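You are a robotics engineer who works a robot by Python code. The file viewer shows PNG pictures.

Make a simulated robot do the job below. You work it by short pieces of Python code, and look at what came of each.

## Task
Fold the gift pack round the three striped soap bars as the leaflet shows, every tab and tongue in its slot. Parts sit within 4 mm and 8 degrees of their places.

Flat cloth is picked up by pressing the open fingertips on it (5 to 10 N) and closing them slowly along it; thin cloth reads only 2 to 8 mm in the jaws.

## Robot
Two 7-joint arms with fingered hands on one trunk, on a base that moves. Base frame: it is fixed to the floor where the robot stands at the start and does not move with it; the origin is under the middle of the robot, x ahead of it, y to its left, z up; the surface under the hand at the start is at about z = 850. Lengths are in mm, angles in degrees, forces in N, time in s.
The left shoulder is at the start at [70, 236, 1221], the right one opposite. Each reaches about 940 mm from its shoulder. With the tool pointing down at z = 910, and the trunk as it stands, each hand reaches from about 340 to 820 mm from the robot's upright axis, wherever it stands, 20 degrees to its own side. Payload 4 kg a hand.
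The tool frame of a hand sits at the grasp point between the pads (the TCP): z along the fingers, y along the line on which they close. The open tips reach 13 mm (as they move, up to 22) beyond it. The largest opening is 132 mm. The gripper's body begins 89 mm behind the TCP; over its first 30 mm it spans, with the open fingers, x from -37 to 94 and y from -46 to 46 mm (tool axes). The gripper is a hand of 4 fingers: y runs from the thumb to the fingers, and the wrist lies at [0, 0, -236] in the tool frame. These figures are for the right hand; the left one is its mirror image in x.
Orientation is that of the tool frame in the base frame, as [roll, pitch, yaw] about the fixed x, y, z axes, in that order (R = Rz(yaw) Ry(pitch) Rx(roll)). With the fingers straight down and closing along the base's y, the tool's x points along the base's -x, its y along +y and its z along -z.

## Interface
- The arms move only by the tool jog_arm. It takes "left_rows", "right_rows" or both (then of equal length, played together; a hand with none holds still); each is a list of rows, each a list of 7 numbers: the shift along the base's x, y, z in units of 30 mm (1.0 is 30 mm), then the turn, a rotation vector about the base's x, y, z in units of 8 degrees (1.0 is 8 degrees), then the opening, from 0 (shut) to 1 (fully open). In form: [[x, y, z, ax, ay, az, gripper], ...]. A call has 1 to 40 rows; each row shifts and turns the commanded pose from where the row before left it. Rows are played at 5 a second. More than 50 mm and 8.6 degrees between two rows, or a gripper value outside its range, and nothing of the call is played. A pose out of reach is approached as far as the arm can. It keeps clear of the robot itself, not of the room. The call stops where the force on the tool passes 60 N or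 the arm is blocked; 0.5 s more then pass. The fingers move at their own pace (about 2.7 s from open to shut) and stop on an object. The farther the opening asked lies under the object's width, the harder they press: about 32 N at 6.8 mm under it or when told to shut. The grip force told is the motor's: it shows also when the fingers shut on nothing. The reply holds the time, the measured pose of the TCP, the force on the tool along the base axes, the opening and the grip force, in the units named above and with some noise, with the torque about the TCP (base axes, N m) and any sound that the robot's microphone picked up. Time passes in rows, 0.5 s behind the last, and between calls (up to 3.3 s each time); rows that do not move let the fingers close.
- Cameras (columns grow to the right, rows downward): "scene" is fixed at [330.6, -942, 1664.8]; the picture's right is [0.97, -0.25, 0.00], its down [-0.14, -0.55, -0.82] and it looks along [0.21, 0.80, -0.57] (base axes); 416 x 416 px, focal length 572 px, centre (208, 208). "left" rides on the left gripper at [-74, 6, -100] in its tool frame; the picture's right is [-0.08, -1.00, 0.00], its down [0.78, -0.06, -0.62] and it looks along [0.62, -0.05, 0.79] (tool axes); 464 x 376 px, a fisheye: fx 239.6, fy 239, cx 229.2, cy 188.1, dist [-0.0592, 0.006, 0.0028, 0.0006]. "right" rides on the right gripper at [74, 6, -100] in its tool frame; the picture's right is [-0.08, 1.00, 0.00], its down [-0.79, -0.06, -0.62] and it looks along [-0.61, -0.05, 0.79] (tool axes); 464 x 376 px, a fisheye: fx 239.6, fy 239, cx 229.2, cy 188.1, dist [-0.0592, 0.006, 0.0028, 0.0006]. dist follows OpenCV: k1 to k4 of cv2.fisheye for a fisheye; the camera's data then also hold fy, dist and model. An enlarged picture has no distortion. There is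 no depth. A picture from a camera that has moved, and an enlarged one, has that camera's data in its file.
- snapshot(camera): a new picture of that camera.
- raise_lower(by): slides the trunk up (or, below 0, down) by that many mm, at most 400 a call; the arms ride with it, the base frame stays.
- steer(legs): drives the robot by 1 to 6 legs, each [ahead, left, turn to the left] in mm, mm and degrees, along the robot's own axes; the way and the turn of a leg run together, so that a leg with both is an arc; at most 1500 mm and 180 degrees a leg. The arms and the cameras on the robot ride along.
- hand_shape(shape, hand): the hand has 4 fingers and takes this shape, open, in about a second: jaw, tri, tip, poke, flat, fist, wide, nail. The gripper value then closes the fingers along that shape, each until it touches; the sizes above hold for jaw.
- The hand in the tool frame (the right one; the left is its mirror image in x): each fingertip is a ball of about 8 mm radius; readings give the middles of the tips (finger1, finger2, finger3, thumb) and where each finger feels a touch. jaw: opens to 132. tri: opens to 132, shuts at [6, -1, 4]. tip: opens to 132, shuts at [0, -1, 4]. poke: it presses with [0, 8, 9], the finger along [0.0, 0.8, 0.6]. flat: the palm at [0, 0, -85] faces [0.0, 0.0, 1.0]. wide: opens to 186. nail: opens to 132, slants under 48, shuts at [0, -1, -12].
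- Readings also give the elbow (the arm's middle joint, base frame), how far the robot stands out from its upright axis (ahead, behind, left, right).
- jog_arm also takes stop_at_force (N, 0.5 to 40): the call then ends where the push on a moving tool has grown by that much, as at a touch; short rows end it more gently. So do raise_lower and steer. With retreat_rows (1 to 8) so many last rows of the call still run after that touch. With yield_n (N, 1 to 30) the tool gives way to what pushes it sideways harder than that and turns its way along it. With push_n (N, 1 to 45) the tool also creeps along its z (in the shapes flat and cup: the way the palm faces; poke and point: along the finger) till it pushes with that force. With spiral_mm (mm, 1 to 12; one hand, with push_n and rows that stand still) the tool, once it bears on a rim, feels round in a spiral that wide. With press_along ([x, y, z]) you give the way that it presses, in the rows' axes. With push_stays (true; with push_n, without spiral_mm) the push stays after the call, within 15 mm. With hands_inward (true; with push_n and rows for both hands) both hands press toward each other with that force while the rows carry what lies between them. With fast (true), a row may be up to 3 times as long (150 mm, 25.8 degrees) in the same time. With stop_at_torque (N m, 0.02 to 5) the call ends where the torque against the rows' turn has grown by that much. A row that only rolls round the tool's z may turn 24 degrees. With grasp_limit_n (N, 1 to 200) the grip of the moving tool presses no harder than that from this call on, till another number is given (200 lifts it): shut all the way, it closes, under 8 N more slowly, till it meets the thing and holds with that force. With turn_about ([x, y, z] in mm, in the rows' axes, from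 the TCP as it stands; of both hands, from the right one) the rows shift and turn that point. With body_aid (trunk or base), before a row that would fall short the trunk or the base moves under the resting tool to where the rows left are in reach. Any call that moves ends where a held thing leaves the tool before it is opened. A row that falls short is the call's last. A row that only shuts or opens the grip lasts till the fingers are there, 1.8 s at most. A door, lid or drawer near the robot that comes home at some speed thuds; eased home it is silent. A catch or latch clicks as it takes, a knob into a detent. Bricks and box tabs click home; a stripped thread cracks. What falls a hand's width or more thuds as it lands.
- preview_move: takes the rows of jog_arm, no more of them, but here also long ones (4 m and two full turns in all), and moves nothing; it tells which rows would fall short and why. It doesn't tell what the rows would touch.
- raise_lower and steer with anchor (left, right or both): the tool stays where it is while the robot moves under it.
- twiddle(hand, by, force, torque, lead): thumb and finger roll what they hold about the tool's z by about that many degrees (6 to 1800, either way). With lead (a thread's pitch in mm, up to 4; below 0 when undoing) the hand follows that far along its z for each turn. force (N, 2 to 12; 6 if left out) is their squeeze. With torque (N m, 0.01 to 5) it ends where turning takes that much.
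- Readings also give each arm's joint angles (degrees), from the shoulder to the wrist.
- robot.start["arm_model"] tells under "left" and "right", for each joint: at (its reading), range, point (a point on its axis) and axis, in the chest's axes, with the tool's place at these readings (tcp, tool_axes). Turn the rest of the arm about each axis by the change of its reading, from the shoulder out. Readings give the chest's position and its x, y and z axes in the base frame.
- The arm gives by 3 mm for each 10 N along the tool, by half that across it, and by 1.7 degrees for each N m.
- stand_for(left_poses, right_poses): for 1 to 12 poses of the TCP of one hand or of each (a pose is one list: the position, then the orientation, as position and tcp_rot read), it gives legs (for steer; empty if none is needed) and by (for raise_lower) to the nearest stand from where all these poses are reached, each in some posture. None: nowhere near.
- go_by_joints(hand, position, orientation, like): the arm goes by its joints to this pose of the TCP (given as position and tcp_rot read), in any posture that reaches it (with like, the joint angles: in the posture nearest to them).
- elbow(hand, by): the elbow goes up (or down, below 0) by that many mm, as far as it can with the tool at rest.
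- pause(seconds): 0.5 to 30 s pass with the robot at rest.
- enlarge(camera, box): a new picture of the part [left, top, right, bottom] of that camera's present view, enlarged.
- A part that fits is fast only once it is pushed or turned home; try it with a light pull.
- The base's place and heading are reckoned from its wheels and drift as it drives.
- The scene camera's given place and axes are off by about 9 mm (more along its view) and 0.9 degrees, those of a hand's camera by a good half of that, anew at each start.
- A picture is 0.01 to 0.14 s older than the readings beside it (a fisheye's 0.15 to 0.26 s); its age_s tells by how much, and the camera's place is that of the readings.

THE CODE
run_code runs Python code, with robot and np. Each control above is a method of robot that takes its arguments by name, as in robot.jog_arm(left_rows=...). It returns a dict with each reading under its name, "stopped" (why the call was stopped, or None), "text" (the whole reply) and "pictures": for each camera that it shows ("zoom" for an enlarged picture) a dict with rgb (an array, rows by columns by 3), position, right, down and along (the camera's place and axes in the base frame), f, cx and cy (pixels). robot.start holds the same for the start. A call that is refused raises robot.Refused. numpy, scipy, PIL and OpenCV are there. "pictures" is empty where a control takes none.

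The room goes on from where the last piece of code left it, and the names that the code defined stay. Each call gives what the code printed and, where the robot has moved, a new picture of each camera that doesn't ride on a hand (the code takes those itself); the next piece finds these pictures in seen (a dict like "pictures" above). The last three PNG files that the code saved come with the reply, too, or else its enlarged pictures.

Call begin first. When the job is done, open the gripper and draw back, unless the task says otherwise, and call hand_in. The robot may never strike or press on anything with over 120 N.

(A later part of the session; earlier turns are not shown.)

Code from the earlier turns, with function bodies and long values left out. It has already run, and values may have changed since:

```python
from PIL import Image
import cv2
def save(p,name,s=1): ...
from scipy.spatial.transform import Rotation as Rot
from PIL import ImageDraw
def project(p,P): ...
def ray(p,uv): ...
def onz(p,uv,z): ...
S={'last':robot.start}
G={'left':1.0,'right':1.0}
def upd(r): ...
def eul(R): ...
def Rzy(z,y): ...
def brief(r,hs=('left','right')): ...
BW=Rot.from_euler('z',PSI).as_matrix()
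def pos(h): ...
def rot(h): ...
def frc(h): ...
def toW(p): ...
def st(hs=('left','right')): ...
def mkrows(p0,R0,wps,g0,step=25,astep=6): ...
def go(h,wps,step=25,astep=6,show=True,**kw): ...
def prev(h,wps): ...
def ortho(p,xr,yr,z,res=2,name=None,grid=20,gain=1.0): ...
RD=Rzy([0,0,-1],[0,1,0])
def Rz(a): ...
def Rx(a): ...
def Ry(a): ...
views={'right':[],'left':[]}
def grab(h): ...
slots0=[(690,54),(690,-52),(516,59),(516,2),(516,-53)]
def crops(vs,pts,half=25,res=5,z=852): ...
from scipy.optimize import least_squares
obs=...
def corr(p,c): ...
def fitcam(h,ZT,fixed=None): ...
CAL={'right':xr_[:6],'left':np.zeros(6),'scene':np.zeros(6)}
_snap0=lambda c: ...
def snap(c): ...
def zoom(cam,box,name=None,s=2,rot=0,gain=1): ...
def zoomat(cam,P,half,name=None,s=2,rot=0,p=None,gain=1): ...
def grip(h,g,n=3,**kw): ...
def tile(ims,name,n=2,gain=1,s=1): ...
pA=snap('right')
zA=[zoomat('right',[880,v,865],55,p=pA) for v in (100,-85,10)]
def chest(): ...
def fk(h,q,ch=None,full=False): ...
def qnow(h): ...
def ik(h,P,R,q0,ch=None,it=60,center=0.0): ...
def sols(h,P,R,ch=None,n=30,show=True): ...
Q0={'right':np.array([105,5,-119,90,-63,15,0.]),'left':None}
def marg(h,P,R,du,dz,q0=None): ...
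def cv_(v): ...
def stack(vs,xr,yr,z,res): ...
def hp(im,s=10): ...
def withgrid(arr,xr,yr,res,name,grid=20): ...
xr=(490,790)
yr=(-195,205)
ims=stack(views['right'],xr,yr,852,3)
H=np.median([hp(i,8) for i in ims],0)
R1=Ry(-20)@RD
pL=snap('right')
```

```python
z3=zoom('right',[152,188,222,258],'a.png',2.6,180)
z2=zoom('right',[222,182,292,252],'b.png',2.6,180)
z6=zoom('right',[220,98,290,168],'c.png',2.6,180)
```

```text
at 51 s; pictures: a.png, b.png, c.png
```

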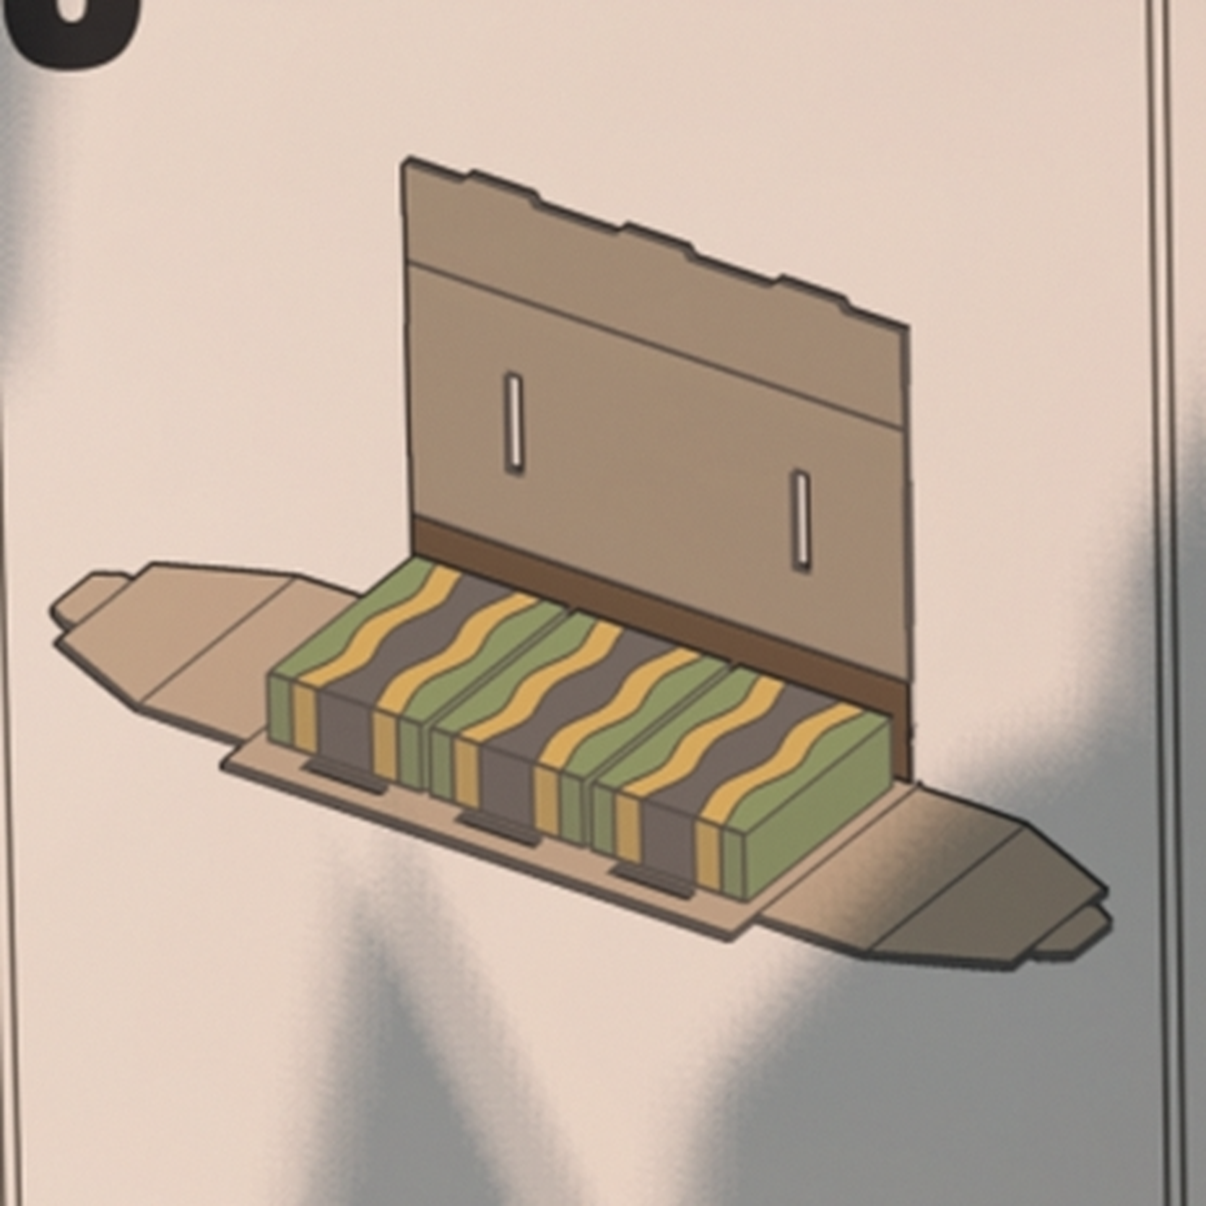

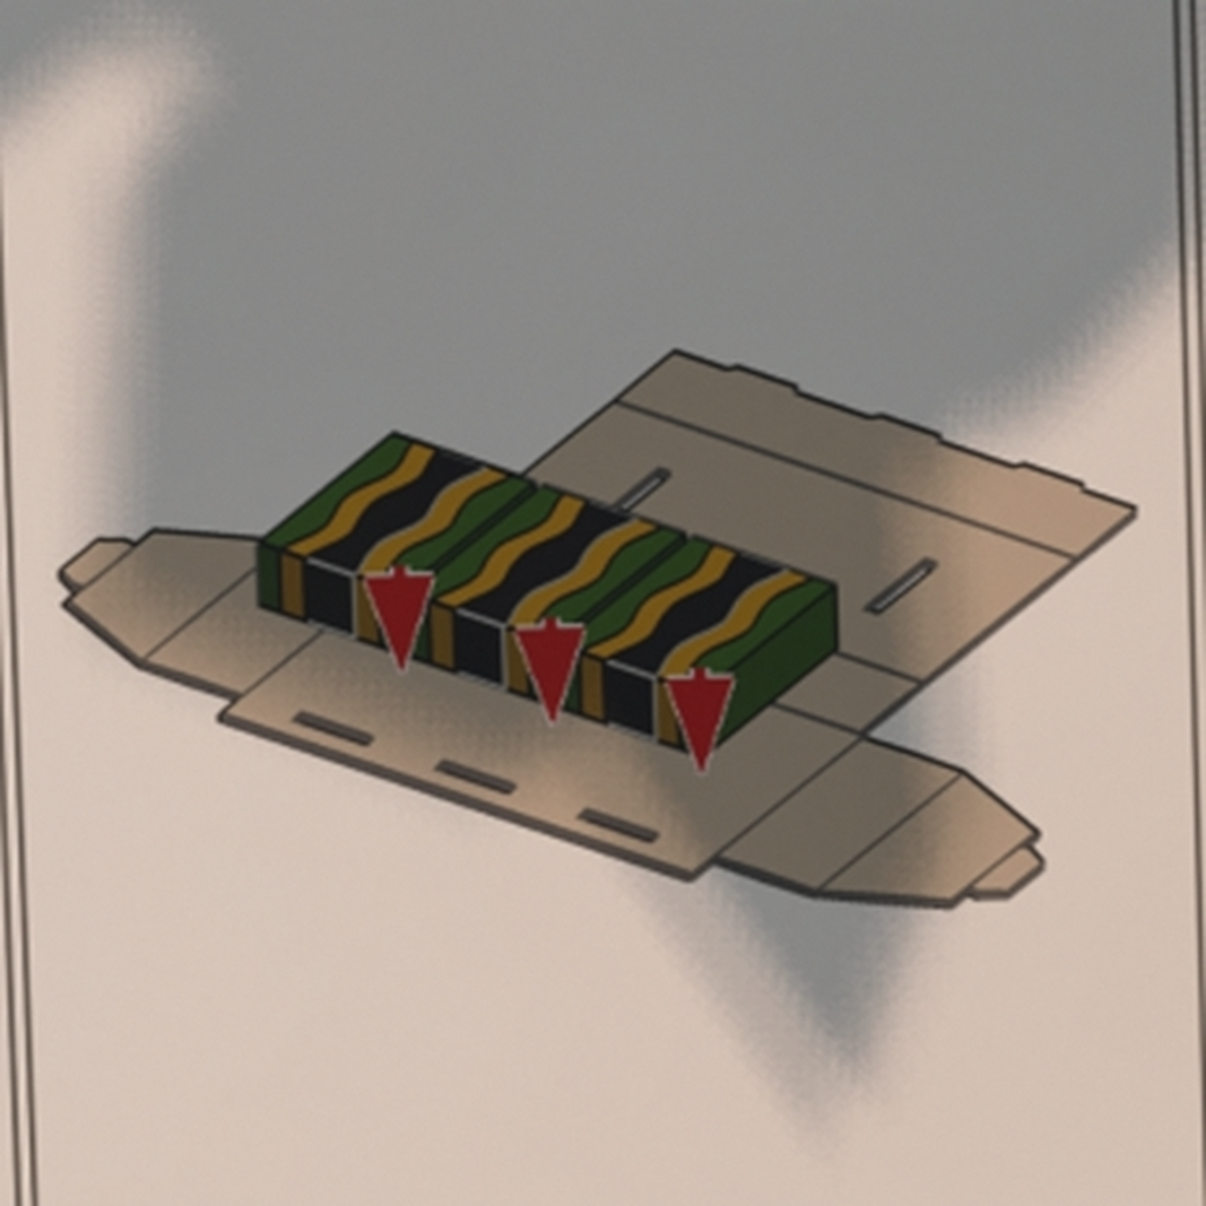

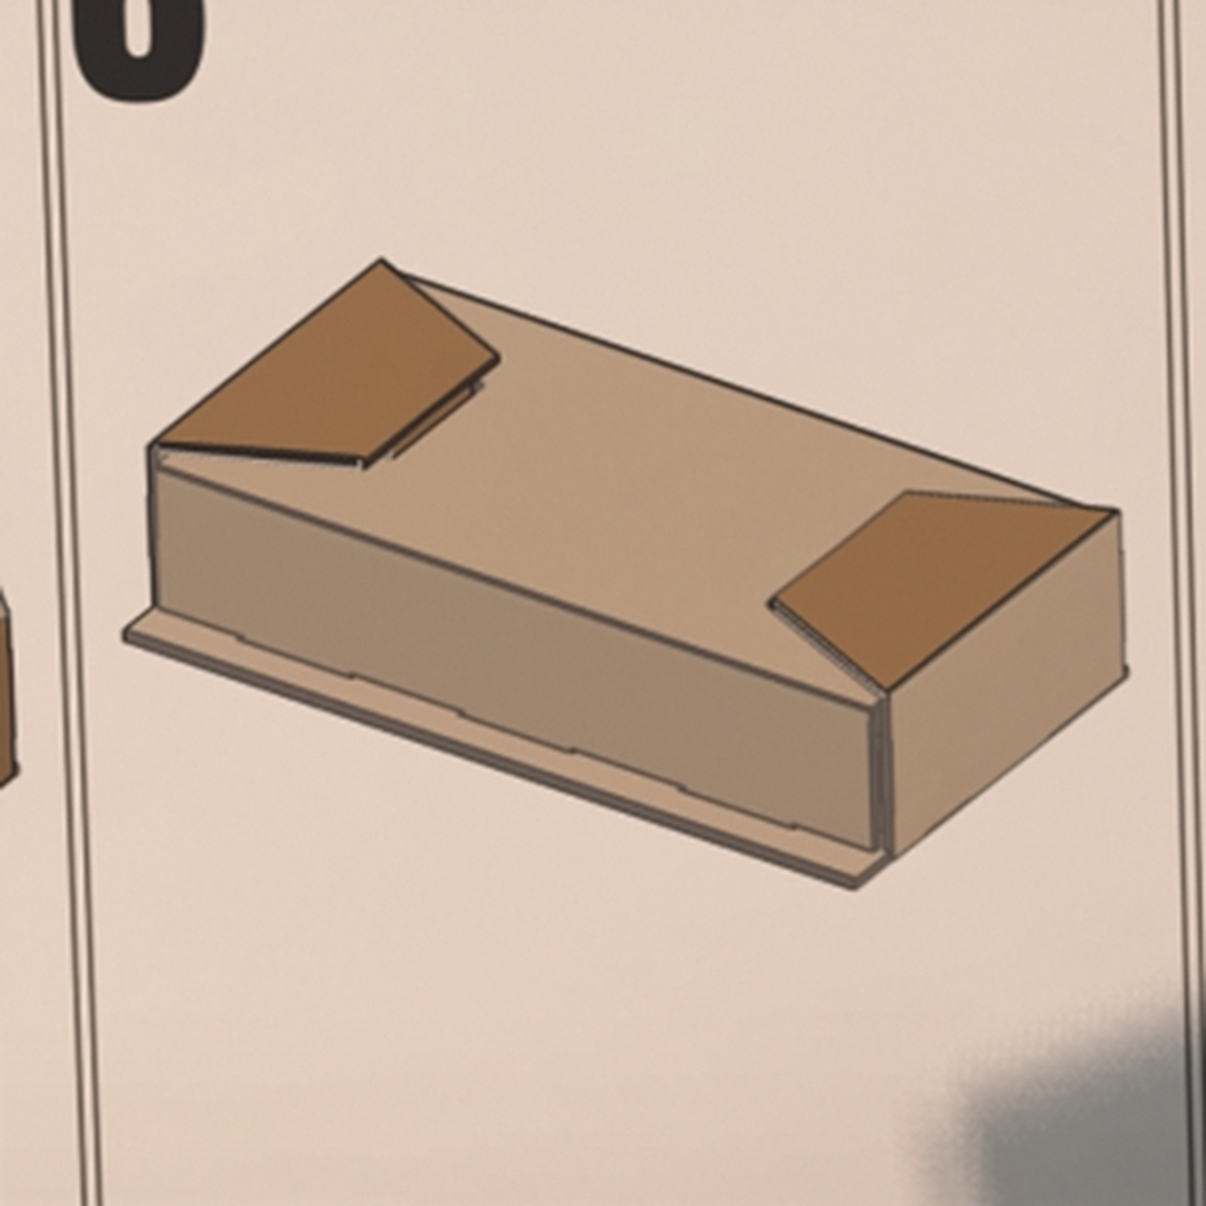

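```python
go('right',[([480,-170,1080],RD)])
LD=Rz(180)@RD
def gbj(h,P,R,like=None):
    kw={} if like is None else {'like':[float(a) for a in like]}
    r=upd(robot.go_by_joints(hand=h,position=[float(a) for a in BW@np.array(P,float)],orientation=eul(BW@R),**kw)); st((h,)); print(qnow(h)); return r
s=sols('left',[480,220,1080],LD)
try:
    gbj('left',[480,220,1080],LD,s[0][0])
except robot.Refused as e: print('refused',e)
```

```text
right p [ 482.2 -168.3 1079.7] z [ 0.01 -0.   -1.  ] y [-0.  1. -0.] F [ 0.5  0.6 -0.4] gap 131.7 gf 0.1 jaw
  t 53.8 stopped None {"right joints allow a turn about the tool's z of": [90.0, -260.0]}
   [ 142.   42. -123.  121.  -74.   33.   73.] margin 10 elbow [ 294.  445. 1428.]
   [-30. 144.  44. 122. -62.  37.  75.] margin 3 elbow [ 273.  422. 1465.]
left p [ 480.2  220.4 1080.9] z [-0.01  0.   -1.  ] y [-0. -1. -0.] F [-0.1  0.9  0. ] gap 131.9 gf 0.0 jaw
  t 60.5 stopped None {}
[ 140.9   42.1 -121.7  121.5  -75.9   33.4   72.9]
at 61 s; pictures: scene
```

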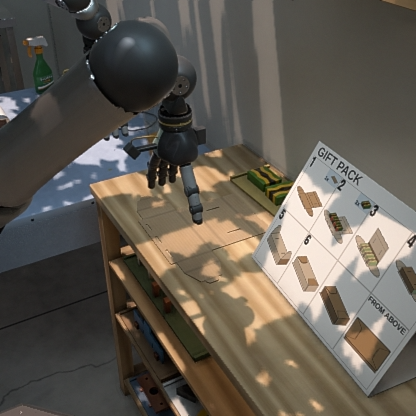

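```python
r=upd(robot.steer(legs=[[80,0,0]])); st(); print(r['robot x, y, heading'],chest())
go('left',[([560,260,1080],LD)])
views['right2']=[]
go('right',[([570,-10,1000],RD)])
grab('right'); 
go('right',[([520,-200,1050],RD)])
for P,R in [([570,10,1000],LD),([590,30,990],Rz(-45)@LD),([630,40,990],Rz(-90)@LD),([680,20,1000],Rz(-150)@LD)]:
    r=go('left',[(P,R)]); grab('left')
Image.fromarray(crops(views['right'][-1:],slots0)).save('a.png')
Image.fromarray(crops(views['left'],slots0)).save('b.png')
```

```text
left p [ 560.1  219.5 1080.1] z [-0.  0. -1.] y [-0. -1. -0.] F [ 0.1  0.5 -0.1] gap 131.9 gf 0.1 jaw
right p [ 563.6 -168.8 1079.4] z [ 0.01 -0.   -1.  ] y [-0.  1. -0.] F [-0.1  0.3  0.5] gap 131.7 gf 0.1 jaw
  t 62.2 stopped None {}
[118.6, 28.6, 14.9] (array([ 124.67,   -0.69, 1218.8 ]), array([[ 1., -0.,  0.],
       [ 0.,  1.,  0.],
       [-0., -0.,  1.]]))
left p [ 561.9  261.5 1079.8] z [-0.  0. -1.] y [-0. -1. -0.] F [ 0.8 -0.8 -0.5] gap 131.9 gf 0.0 jaw
  t 63.2 stopped None {"left joints allow a turn about the tool's z of": [240.0, -100.0]}
right p [570.6 -11.7 997.6] z [ 0.01 -0.   -1.  ] y [-0.  1. -0.] F [ 0.4 -0.5 -0.1] gap 131.7 gf 0.0 jaw
  t 65.4 stopped None {"right joints allow a turn about the tool's z of": [80.0, -280.0]}
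right p [ 518.  -200.9 1048.4] z [-0. -0. -1.] y [-0.  1.  0.] F [-0.6 -0.6 -0.9] gap 131.7 gf 0.1 jaw
  t 68.4 stopped None {"right joints allow a turn about the tool's z of": [90.0, -260.0]}
left p [568.6  10.5 999.1] z [-0.  0. -1.] y [-0. -1. -0.] F [ 0.1  0.2 -0.2] gap 132.0 gf 0.1 jaw
  t 71.5 stopped None {"left joints allow a turn about the tool's z of": [280.0, -80.0]}
left p [590.1  29.3 989.7] z [-0.   -0.01 -1.  ] y [-0.7  -0.71  0.01] F [ 0.1 -0.  -0.3] gap 132.0 gf 0.1 jaw
  t 74.2 stopped None {"left joints allow a turn about the tool's z of": [230.0, -130.0]}
left p [629.9  39.8 990.6] z [-0.  0. -1.] y [-1.  0.  0.] F [ 0.7 -0.4  0.2] gap 132.0 gf 0.0 jaw
  t 76.8 stopped None {"left joints allow a turn about the tool's z of": [180.0, -180.0]}
left p [ 679.6   19.5 1000. ] z [-0. -0. -1.] y [-0.5   0.87 -0.  ] F [-0.7  0.5  0.5] gap 132.0 gf 0.1 jaw
  t 79.9 stopped None {"left joints allow a turn about the tool's z of": [120.0, -250.0]}
at 80 s; pictures: scene, a.png, b.png
```

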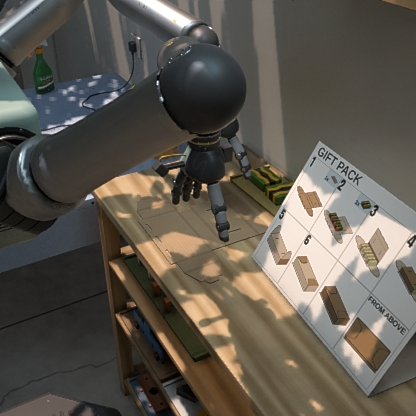

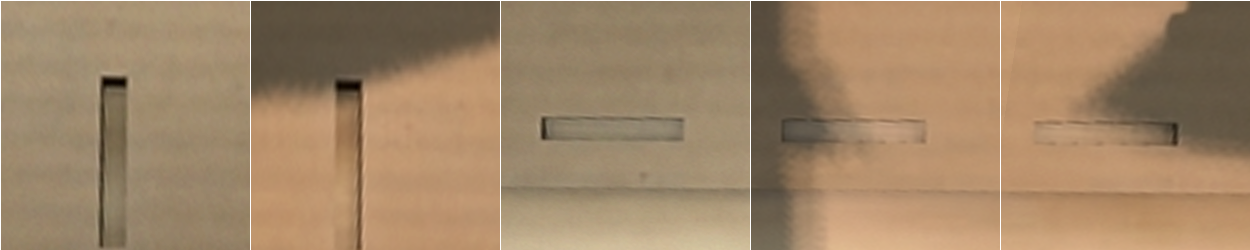

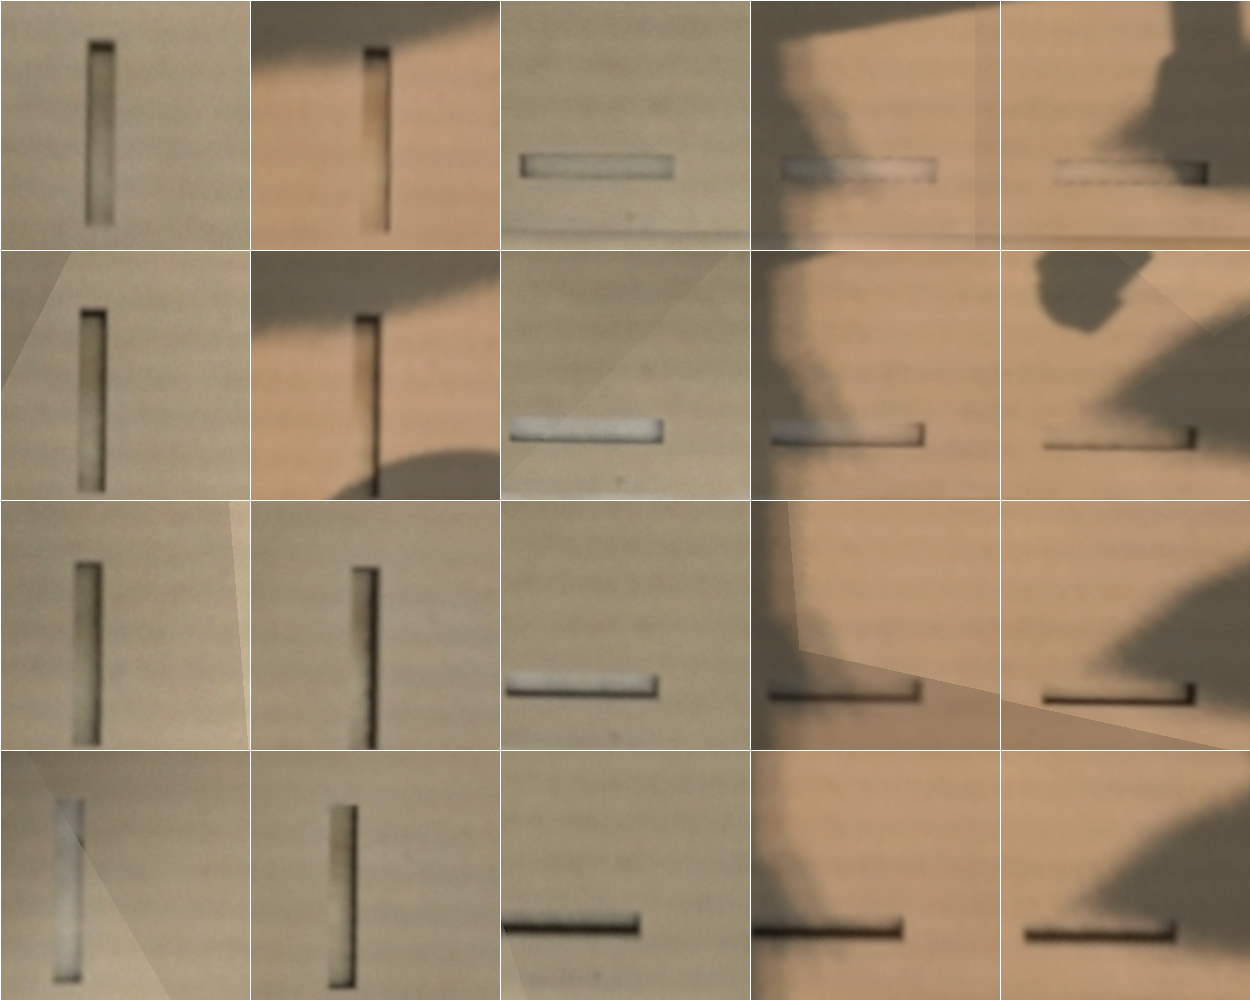

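```python
def tipsW(h): return pos(h)+np.array(S['last'][h+'_fingertips'])@rot(h).T
def touch(h,d,f=2,step=3,show=True,**kw):
    return go(h,[(pos(h)+np.array(d,float),None)],step=step,stop_at_force=f,show=show,**kw)
go('left',[([660,160,950],Rz(-90)@LD,.3)])
go('left',[([660,160,895],Rz(-90)@LD,.3)])
r=touch('left',[0,0,-45],2,2); print(r['text']); print(tipsW('left'))
r=upd(robot.pause(seconds=1)); st(('left',)); print(tipsW('left'))
```

```text
left p [660.8 160.6 949.9] z [ 0.01 -0.   -1.  ] y [-1.    0.01 -0.01] F [-0.3 -1.1 -0.1] gap 40.3 gf 0.0 jaw
  t 83.6 stopped None {"left joints allow a turn about the tool's z of": [160.0, -190.0]}
left p [660.1 158.1 896.1] z [-0.01  0.   -1.  ] y [-1.   -0.01  0.01] F [-0.4  0.2  1. ] gap 40.3 gf 0.1 jaw
  t 84.6 stopped None {"left joints allow a turn about the tool's z of": [160.0, -190.0]}
left p [660.8 160.7 865.2] z [-0.01  0.01 -1.  ] y [-1.   -0.01  0.01] F [-0.4  0.6  0.1] gap 40.4 gf 0.0 jaw
  t 88.5 stopped stopped in row 17 (left hand): the force on the tool changed by as much as was asked; the commanded pose now lies on the row's line, as far along as the tool got {"left joints allow a turn about the tool's z of": [160.0, -200.0], 'stopped in row 17 (left hand)': "the force on the tool changed by as much as was asked; the commanded pose now lies on the row's line, as far along as the tool got"}
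t: 88.5
left_position: [596.7, 326.3, 865.2]
left_tcp_rot: [179.7, 0.3, -74.7]
left_force: [-0.5, 0.5, 0.1]
left_moment: [-0.01, 0.04, 0.0]
left_finger_gap: 40.4
left_gripper_force: 0.0
left_shape: jaw
left_fingertips: [[-22.7, 27.7, 5.3], [-0.2, 28.5, 4.8], [23.0, 28.2, 4.4], [0.1, -29.2, 2.6]]
left_joint angles: [108.2, 26.1, -124.8, 98.3, -61.8, 12.5, -19.6]
left_elbow: [391.3, 483.1, 1302.5]
right_position: [553.6, -61.5, 1048.9]
right_tcp_rot: [180.0, -0.2, -164.9]
right_force: [0.3, 0.7, 0.6]
right_moment: [0.02, 0.02, 0.03]
right_finger_gap: 131.7
right_gripper_force: 0.1
right_shape: jaw
right_fingertips: [[22.9, 74.1, 5.1], [-0.1, 74.9, 4.7], [-22.6, 74.1, 4.7], [0.2, -76.1, 3.0]]
right_joint angles: [140.3, 43.3, -120.6, 132.1, -71.2, 30.1, 84.1]
right_elbow: [481.1, -342.6, 1418.0]
left joints allow a turn about the tool's z of: [160.0, -200.0]
trunk travel left (down, up): [-699.0, 241.0]
robot x, y, heading: [118.3, 28.6, 14.9]
stands out: [610.0, 288.0, 445.0, 534.0]
chest position: [120.9, 31.0, 1218.2]
chest axes: [[0.9657, 0.2597, -0.0036], [-0.2597, 0.9657, 0.0003], [0.0036, 0.0006, 1.0]]
stopped in row 17 (left hand): the force on the tool changed by as much as was asked; the commanded pose now lies on the row's line, as far along as the tool got
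[[632.97 183.33 860.16]
 [632.3  160.82 860.55]
 [632.72 137.62 860.83]
 [690.01 160.81 862.45]]
left p [659.4 160.2 864.5] z [-0.01  0.01 -1.  ] y [-1.   -0.01  0.01] F [-1.  -0.3 -0.8] gap 40.4 gf 0.1 jaw
  t 89.5 stopped None {'left_mean force': [0.15, -0.1, -0.07], 'right_mean force': [-0.08, 0.11, 0.12]}
[[631.58 182.77 859.46]
 [630.9  160.26 859.85]
 [631.33 137.06 860.13]
 [688.61 160.25 861.75]]
at 90 s; pictures: scene
```

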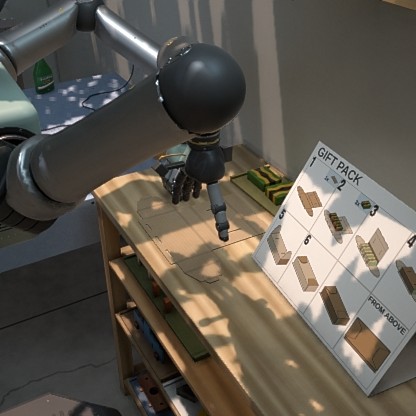

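```python
def press(h,f,n=6,g=None,**kw):
    if g is not None: G[h]=g
    r=upd(robot.jog_arm(**{h+'_rows':[[0,0,0,0,0,0,G[h]]]*n},push_n=f,**kw)); st((h,)); return r
r=press('left',3,10); print(tipsW('left')); print(r['text'][-600:])
go('left',[([660,170,930],None),([600,260,1000],None)])
go('right',[([600,-110,960],Rz(90)@RD,.3),([660,0,900],Rz(90)@RD,.3),([660,0,875],None)])
r=press('right',3,14); print(tipsW('right'))
go('right',[([660,0,900],None)])
```

```text
left p [660.  160.3 864.7] z [-0.01  0.   -1.  ] y [-1.   -0.01  0.01] F [-1.9  0.6  5.8] gap 38.3 gf 0.0 jaw
  t 92.0 stopped None {'left_mean force': [-0.49, -0.22, 3.24], 'left_touch': [None, None, [23.1, 27.8, 14.5], [1.3, -32.5, 14.9]], 'right_mean force': [-0.07, 0.02, -0.09], "left joints allow a turn about the tool's z of": [160.0, -200.0]}
[[632.14 182.92 859.62]
 [631.46 160.41 860.05]
 [633.48 136.93 858.66]
 [688.67 160.41 860.25]]
, 0.01, 0.02]
right_finger_gap: 131.7
right_gripper_force: 0.1
right_shape: jaw
right_fingertips: [[22.9, 74.1, 5.1], [-0.1, 74.9, 4.7], [-22.6, 74.1, 4.7], [0.2, -76.1, 3.0]]
right_joint angles: [140.3, 43.3, -120.7, 132.1, -71.2, 30.1, 84.0]
right_elbow: [479.1, -341.7, 1419.9]
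left joints allow a turn about the tool's z of: [160.0, -200.0]
trunk travel left (down, up): [-699.0, 241.0]
robot x, y, heading: [118.3, 28.6, 14.9]
stands out: [610.0, 288.0, 445.0, 534.0]
chest position: [120.1, 30.6, 1218.3]
chest axes: [[0.9657, 0.2597, -0.0029], [-0.2597, 0.9657, 0.0004], [0.0029, 0.0004, 1.0]]
left p [603.8 260.4 996.9] z [-0.  0. -1.] y [-1.   -0.01  0.  ] F [ 0.8 -0.1 -0.5] gap 41.8 gf 0.1 jaw
  t 94.3 stopped None {"left joints allow a turn about the tool's z of": [150.0, -200.0]}
right p [660.5   0.5 878. ] z [ 0. -0. -1.] y [-1.  0. -0.] F [ 0.2  1.2 -0.1] gap 39.6 gf 0.0 jaw
  t 99.5 stopped None {"right joints allow a turn about the tool's z of": [190.0, -180.0]}
right p [660.4   0.6 867.9] z [-0.  0. -1.] y [-1.  0.  0.] F [-0.7  1.1  2. ] gap 39.9 gf 0.0 jaw
  t 102.5 stopped None {'left_mean force': [0.02, -0.03, 0.06], 'right_mean force': [-0.21, 0.25, 0.95], 'right_touch': [[23.0, 27.8, 14.7], None, [-22.3, 28.0, 14.8], None], "right joints allow a turn about the tool's z of": [190.0, -180.0]}
[[633.11 -22.55 862.75]
 [631.65   1.26 863.15]
 [632.09  23.66 863.65]
 [690.15   0.86 863.25]]
right p [661.3   0.7 899.1] z [ 0. -0. -1.] y [-1.  0. -0.] F [-0.1 -0.7 -0.4] gap 39.9 gf 0.0 jaw
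  t 103.4 stopped None {"right joints allow a turn about the tool's z of": [190.0, -180.0]}
at 103 s; pictures: scene
```

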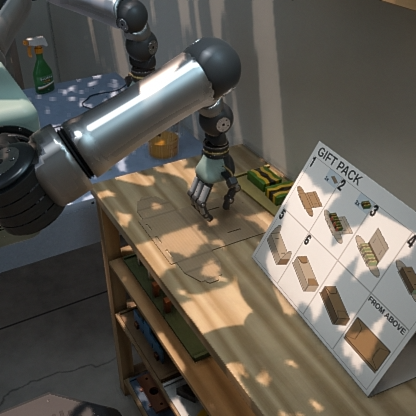

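```python
CALr=CAL['right'].copy(); CAL['right']=np.zeros(6)
views['right']=views['right'][:6]
go('right',[([620,0,940],Rz(90)@RD,1)]); grab('right')
go('right',[([620,0,1120],Rz(90)@RD,1)]); grab('right')
go('right',[([560,0,1120],RD,1)]); grab('right')
go('right',[([560,0,940],RD,1)]); grab('right')
go('right',[([520,-200,1020],RD)])
go('left',[([620,10,1120],Rz(-90)@LD,1)]); grab('left')
go('left',[([620,10,940],Rz(-90)@LD,1)]); grab('left')
go('left',[([600,230,1020],LD)])
Image.fromarray(crops(views['right'][6:],slots0,30,4)).save('a.png')
Image.fromarray(crops(views['left'],slots0,35,3)).save('b.png')
```

```text
right p [621.   -1.4 939.9] z [-0.01  0.   -1.  ] y [-1.    0.    0.01] F [-0.1  0.4 -1. ] gap 89.6 gf 0.1 jaw
  t 104.5 stopped None {"right joints allow a turn about the tool's z of": [180.0, -190.0]}
right p [ 616.7    1.3 1120. ] z [ 0.01 -0.   -1.  ] y [-1.    0.   -0.01] F [ 0.3 -0.9 -0.1] gap 131.7 gf 0.1 jaw
  t 107.7 stopped None {"right joints allow a turn about the tool's z of": [180.0, -190.0]}
right p [ 562.3   -0.3 1119.7] z [-0.    0.01 -1.  ] y [-0.    1.    0.01] F [ 0.4 -0.7 -0.2] gap 131.7 gf 0.1 jaw
  t 111.7 stopped None {"right joints allow a turn about the tool's z of": [80.0, -290.0]}
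right p [559.4  -2.8 936.7] z [-0. -0. -1.] y [-0.  1. -0.] F [-0.1  0.   0.5] gap 131.7 gf 0.0 jaw
  t 114.3 stopped None {"right joints allow a turn about the tool's z of": [70.0, -290.0]}
right p [ 517.2 -200.3 1020.8] z [-0.01  0.   -1.  ] y [-0.  1.  0.] F [ 1.1  1.  -0.2] gap 131.7 gf 0.1 jaw
  t 117.1 stopped None {"right joints allow a turn about the tool's z of": [80.0, -260.0]}
left p [ 618.3    8.6 1119.8] z [ 0.01  0.   -1.  ] y [-1.    0.   -0.01] F [-0.6  1.1  0. ] gap 132.0 gf 0.1 jaw
  t 120.7 stopped None {"left joints allow a turn about the tool's z of": [190.0, -180.0]}
left p [622.   12.4 937.5] z [-0. -0. -1.] y [-1.   -0.01  0.  ] F [-0.1 -0.1 -0.9] gap 132.0 gf 0.1 jaw
  t 123.2 stopped None {"left joints allow a turn about the tool's z of": [190.0, -180.0]}
left p [ 596.8  229.4 1022.8] z [-0. -0. -1.] y [-0.01 -1.    0.  ] F [ 0.8 -0.2  0.3] gap 132.0 gf 0.1 jaw
  t 127.3 stopped None {"left joints allow a turn about the tool's z of": [240.0, -100.0]}
at 127 s; pictures: scene, a.png, b.png
```

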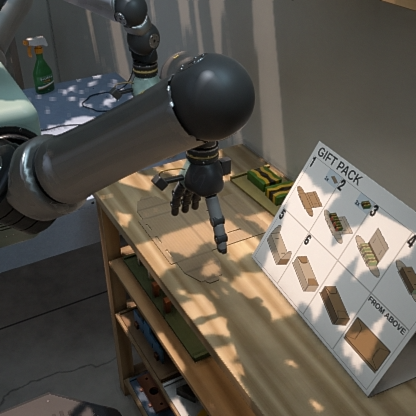

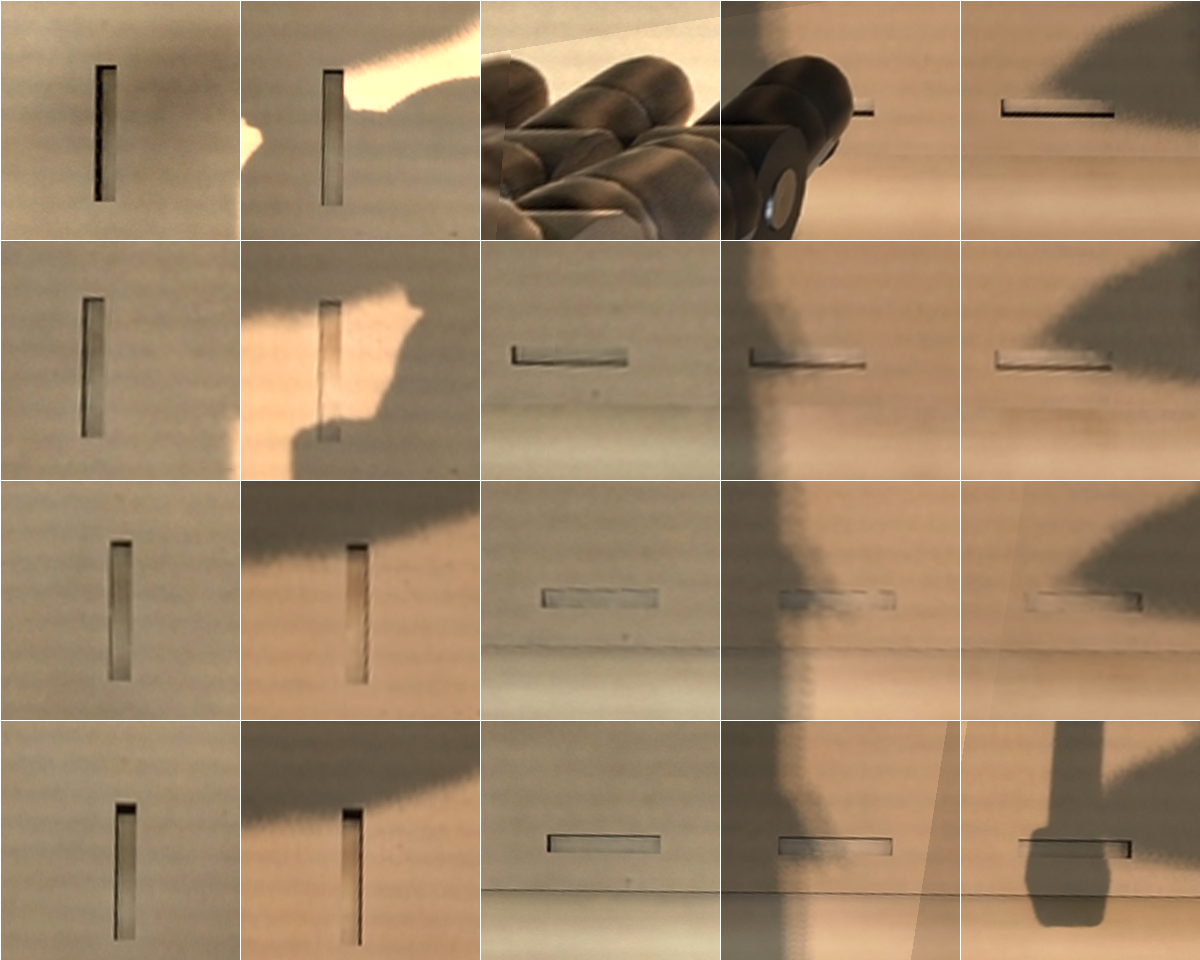

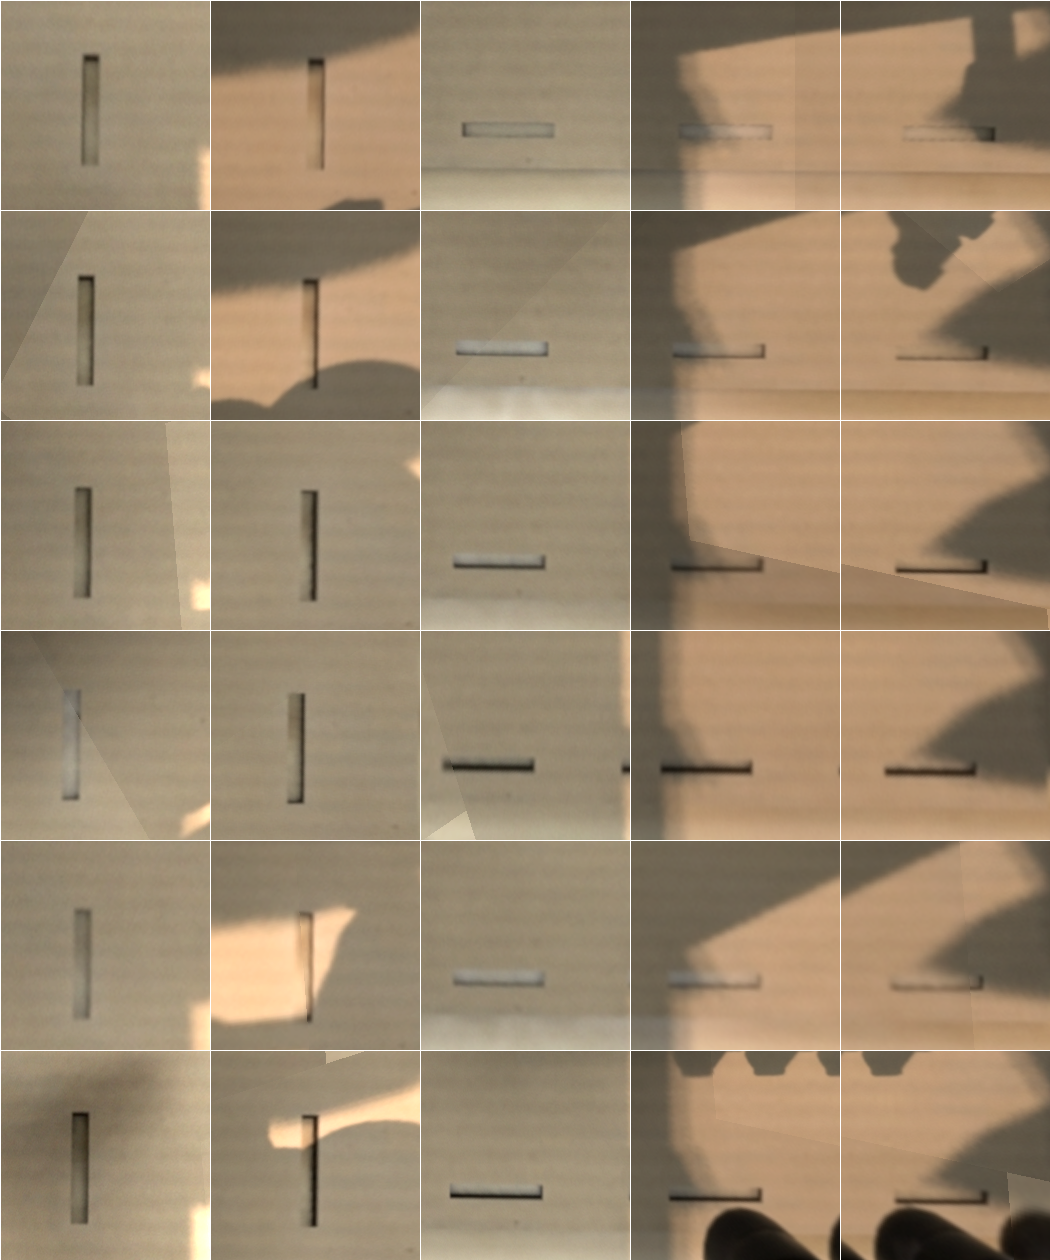

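```python
o2=[[(105.5,133.5),(92.5,137.5),None,None,(97.5,108)],[(93,127),(89.5,130.5),(90,116),(88,118),(93,120)],[(120,131),(117,134),(120,118.5),(117,120.5),(124,122.5)],[(125,151.5),(111.5,156.5),(123.5,123),(115.5,125.5),(115.5,128.5)]]
ol=[[(90.5,109.5),(106.5,113.5),(88,130),(95.5,132),(108.5,133.5)],[(85.5,120),(100.5,123),(82,138.5),(89,140.5),(102,142.5)],[(82.5,122.5),(99.5,125.5),(79,141.5),(87,143.5),(102,146.5)],[(71.5,114.5),(85.5,118),(68.5,134.5),(76.5,136.5),(90.5,138.5)],[(82.5,124.5),(94.5,127),(78.5,138.5),(85,140.5),(97,142.5)],[(79.5,118),(99.5,121),(76.5,140.5),(85.5,143.5),(101.5,146.5)]]
O=[]
def addobs(h,vs,os_,half,res,old):
    for v,o in zip(vs,os_):
        for j,t in enumerate(o):
            if t is None: continue
            P=np.array([slots0[j][0]+half-t[1]/res,slots0[j][1]+half-t[0]/res,852])
            q=v['zs'][0]; O.append((h,q,project(q,P),j,old,v))
addobs('right',views['right'][:6],obs['right'],25,5,1); addobs('right',views['right'][6:],o2,30,4,0); addobs('left',views['left'],ol,35,3,0)
_corr=corr
def corr(p,c):
    q=_corr(p,c)
    if len(c)>6:
        q['f']=p['f']*(1+c[6]/100)
        if 'fy' in p: q['fy']=p['fy']*(1+c[6]/100)
    return q
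def run(wf):
    def res(x):
        C={'right':x[:7],'left':x[7:14]}; Ps=x[14:24].reshape(5,2); out=[]
        for h,p,uv,j,old,v in O:
            out.append(onz(corr(p,C[h]),uv,853)[:2]-Ps[j]-(x[24:26] if old else 0))
        return np.concatenate(out+[c[:3]/5*.5 for c in C.values()]+[c[3:6] for c in C.values()]+[c[6:]*wf for c in C.values()])
    s=least_squares(res,np.r_[np.zeros(14),np.array(slots0,float).ravel(),0,0])
    print(s.x[:7],s.x[7:14],s.x[14:24].reshape(5,2).T,s.x[24:],'rms',np.sqrt(np.mean(s.fun[:2*len(O)]**2))); return s
s0=run(100); s1=run(.2)
print(s1.fun[:2*len(O)].reshape(-1,2).T.round(1))
```

```text
[  3.6    3.29 -10.92   0.19  -0.06   0.07   0.  ] [ 0.79  1.15  7.66  0.32  0.43  0.17 -0.  ] [[686.39 685.27 511.36 510.76 510.09]
 [ 59.35 -48.48  65.12   7.36 -50.28]] [ 0.96 -0.4 ] rms 0.637790371957402
[  3.51   3.53 -11.64   0.23  -0.03   0.04   0.33] [ 0.43  0.63  9.52  0.22  0.52  0.15 -0.87] [[686.33 685.35 511.41 510.8  510.12]
 [ 59.45 -48.36  65.06   7.35 -50.29]] [ 0.94 -0.45] rms 0.6271417526861428
[[-0.2 -0.3 -0.4 -0.3 -0.3  0.9  0.6  1.   0.8  1.  -0.4 -0.5  0.2  0.1  0.1 -0.5 -0.6 -0.7 -0.8 -1.   0.5  1.   0.5  0.7 -0.4 -0.7 -0.  -0.1 -0.1  0.   0.1
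  -0.  -0.1  0.  -0.5 -0.6 -0.5  0.7  0.9  0.7  0.7  0.9  0.8  0.3  0.8  0.7  0.6  0.6 -0.1 -0.1  0.   0.4 -0.5 -0.7 -0.6 -0.5 -0.3 -0.8 -0.5 -0.7 -0.5 -0.6
  -0.   0.2  0.5  0.4  0.3  0.   0.5 -0.6 -0.5 -0.2 -0.6 -0.3  0.  -0.1 -0.2]
 [ 0.2  0.2  0.3  0.2 -0.2  0.1  0.3  0.5  0.5  0.6 -0.8 -0.3 -0.4 -0.4 -0.2 -0.3 -0.4  0.1 -0.1 -0.3 -0.8 -0.7 -1.3 -1.3  0.9  1.   0.8  1.   0.9  0.2  0.2
  -0.1 -0.4 -0.3  0.  -0.1 -0.2 -0.6 -0.4 -0.8 -0.8 -1.3 -0.6 -0.3 -0.1 -0.3 -0.6  1.5  1.1  1.   0.7  0.8  1.2  1.4  0.8  1.1  1.6 -0.4 -0.9 -0.4 -0.2 -0.4
   0.9  1.   0.8  0.7  0.3 -0.4 -0.6 -0.4 -0.6 -0.6 -0.6 -1.1 -0.9 -0.4 -0.3]]
at 127 s; pictures: none, as the robot has not moved
```

```python
CAL['right']=s0.x[:6]; CAL['left']=s0.x[7:13]
outs=[]
for h in('right','left'):
    v=views[h][-1]; p=corr(v['p'],CAL[h]); I=Image.fromarray(np.asarray(p['rgb']).astype(np.uint8)).resize((928,752),Image.LANCZOS); D=ImageDraw.Draw(I)
    for t in v['pos']+v['tips']@v['R'].T:
        uv=project(p,t)*2+.5; rr=8/np.linalg.norm(t-p['position'])*480
        D.ellipse([uv[0]-rr,uv[1]-rr,uv[0]+rr,uv[1]+rr],outline=(255,0,0))
    outs.append(np.asarray(I)[150:500])
tile(outs,'b.png',1)
xr=(480,790);yr=(-200,210)
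ims=stack(views['right'][6:],xr,yr,853,3)+[np.asarray(ortho([corr(q,CAL['left']) for q in [v['p']]+v['zs']],xr,yr,853,3,None,0)).astype(float) for v in views['left'][:3]]
H=np.median([hp(i,8) for i in ims],0)
withgrid(128+H*1500,xr,yr,3,'a.png')
```

```text
at 127 s; pictures: b.png, a.png
```

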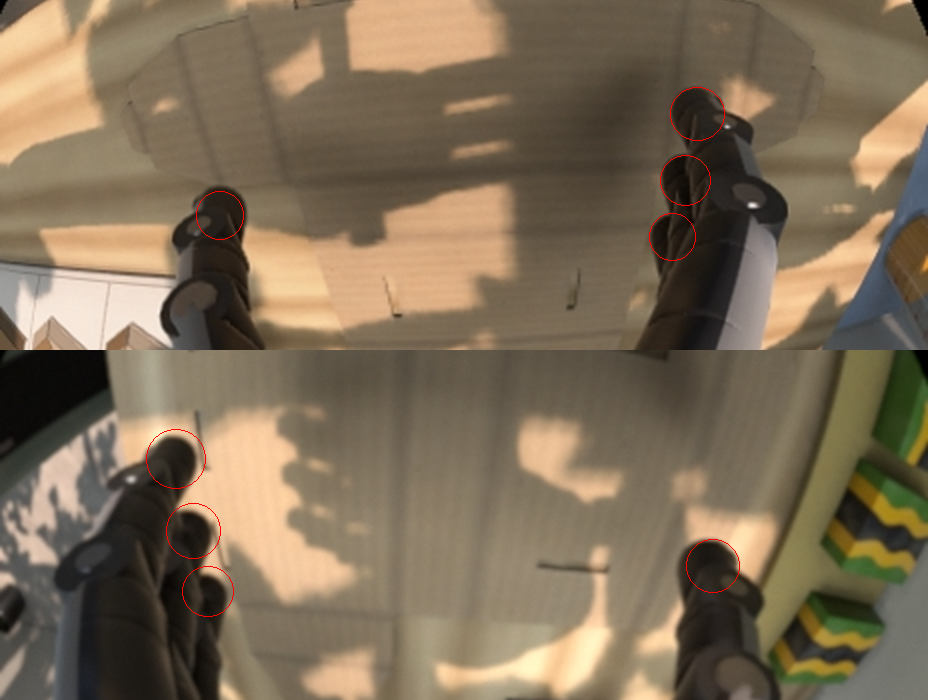

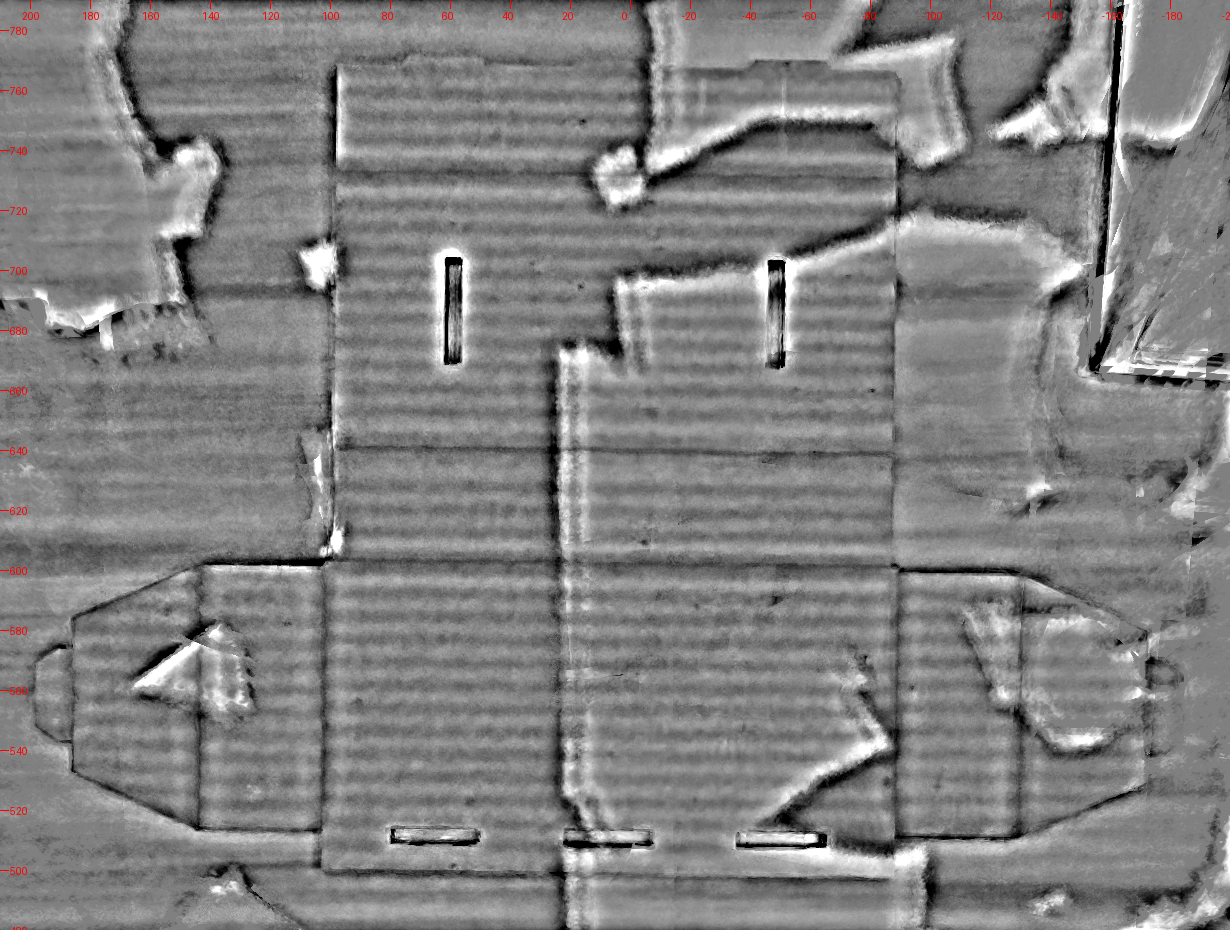

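```python
go('left',[([700,60,1020],Ry(-10)@LD),([770,20,1000],Ry(-10)@LD)])
upd(robot.pause(seconds=.5))
pB=snap('left'); zB=[zoomat('left',[880,v,865],55,p=pB) for v in (100,-85,10)]
save(pB,'a.png',2)
ortho([pB]+zB,(790,970),(-150,170),880,3,'b.png',20,1.2)
def recal(p,old,h):
    # undo old correction, apply the new one
    A=np.stack([p['right'],p['down'],p['along']],1)@Rot.from_rotvec(old[3:6],degrees=True).as_matrix().T
    q=dict(p); q['position']=p['position']-A@old[:3]; q['right'],q['down'],q['along']=A.T
    return corr(q,CAL[h])
zA2=[recal(p,CALr,'right') for p in [pA]+zA]
ortho(zA2,(790,970),(-150,170),880,3,'c.png',20,1.5)
sc=snap('scene'); d=ray(sc,(318,141)); print(sc['position']+d*(-175-sc['position'][1])/d[1]); print(onz(sc,(253,257),850))
```

```text
left p [ 771.2   18.6 1000.8] z [ 0.17  0.   -0.99] y [-0. -1. -0.] F [-0.5 -0.1 -0.7] gap 132.0 gf 0.1 jaw
  t 130.2 stopped None {"left joints allow a turn about the tool's z of": [260.0, -110.0]}
[ 805.38 -175.   1098.79]
[ 651.23 -181.05  850.  ]
at 131 s; pictures: scene, a.png, b.png, c.png
```

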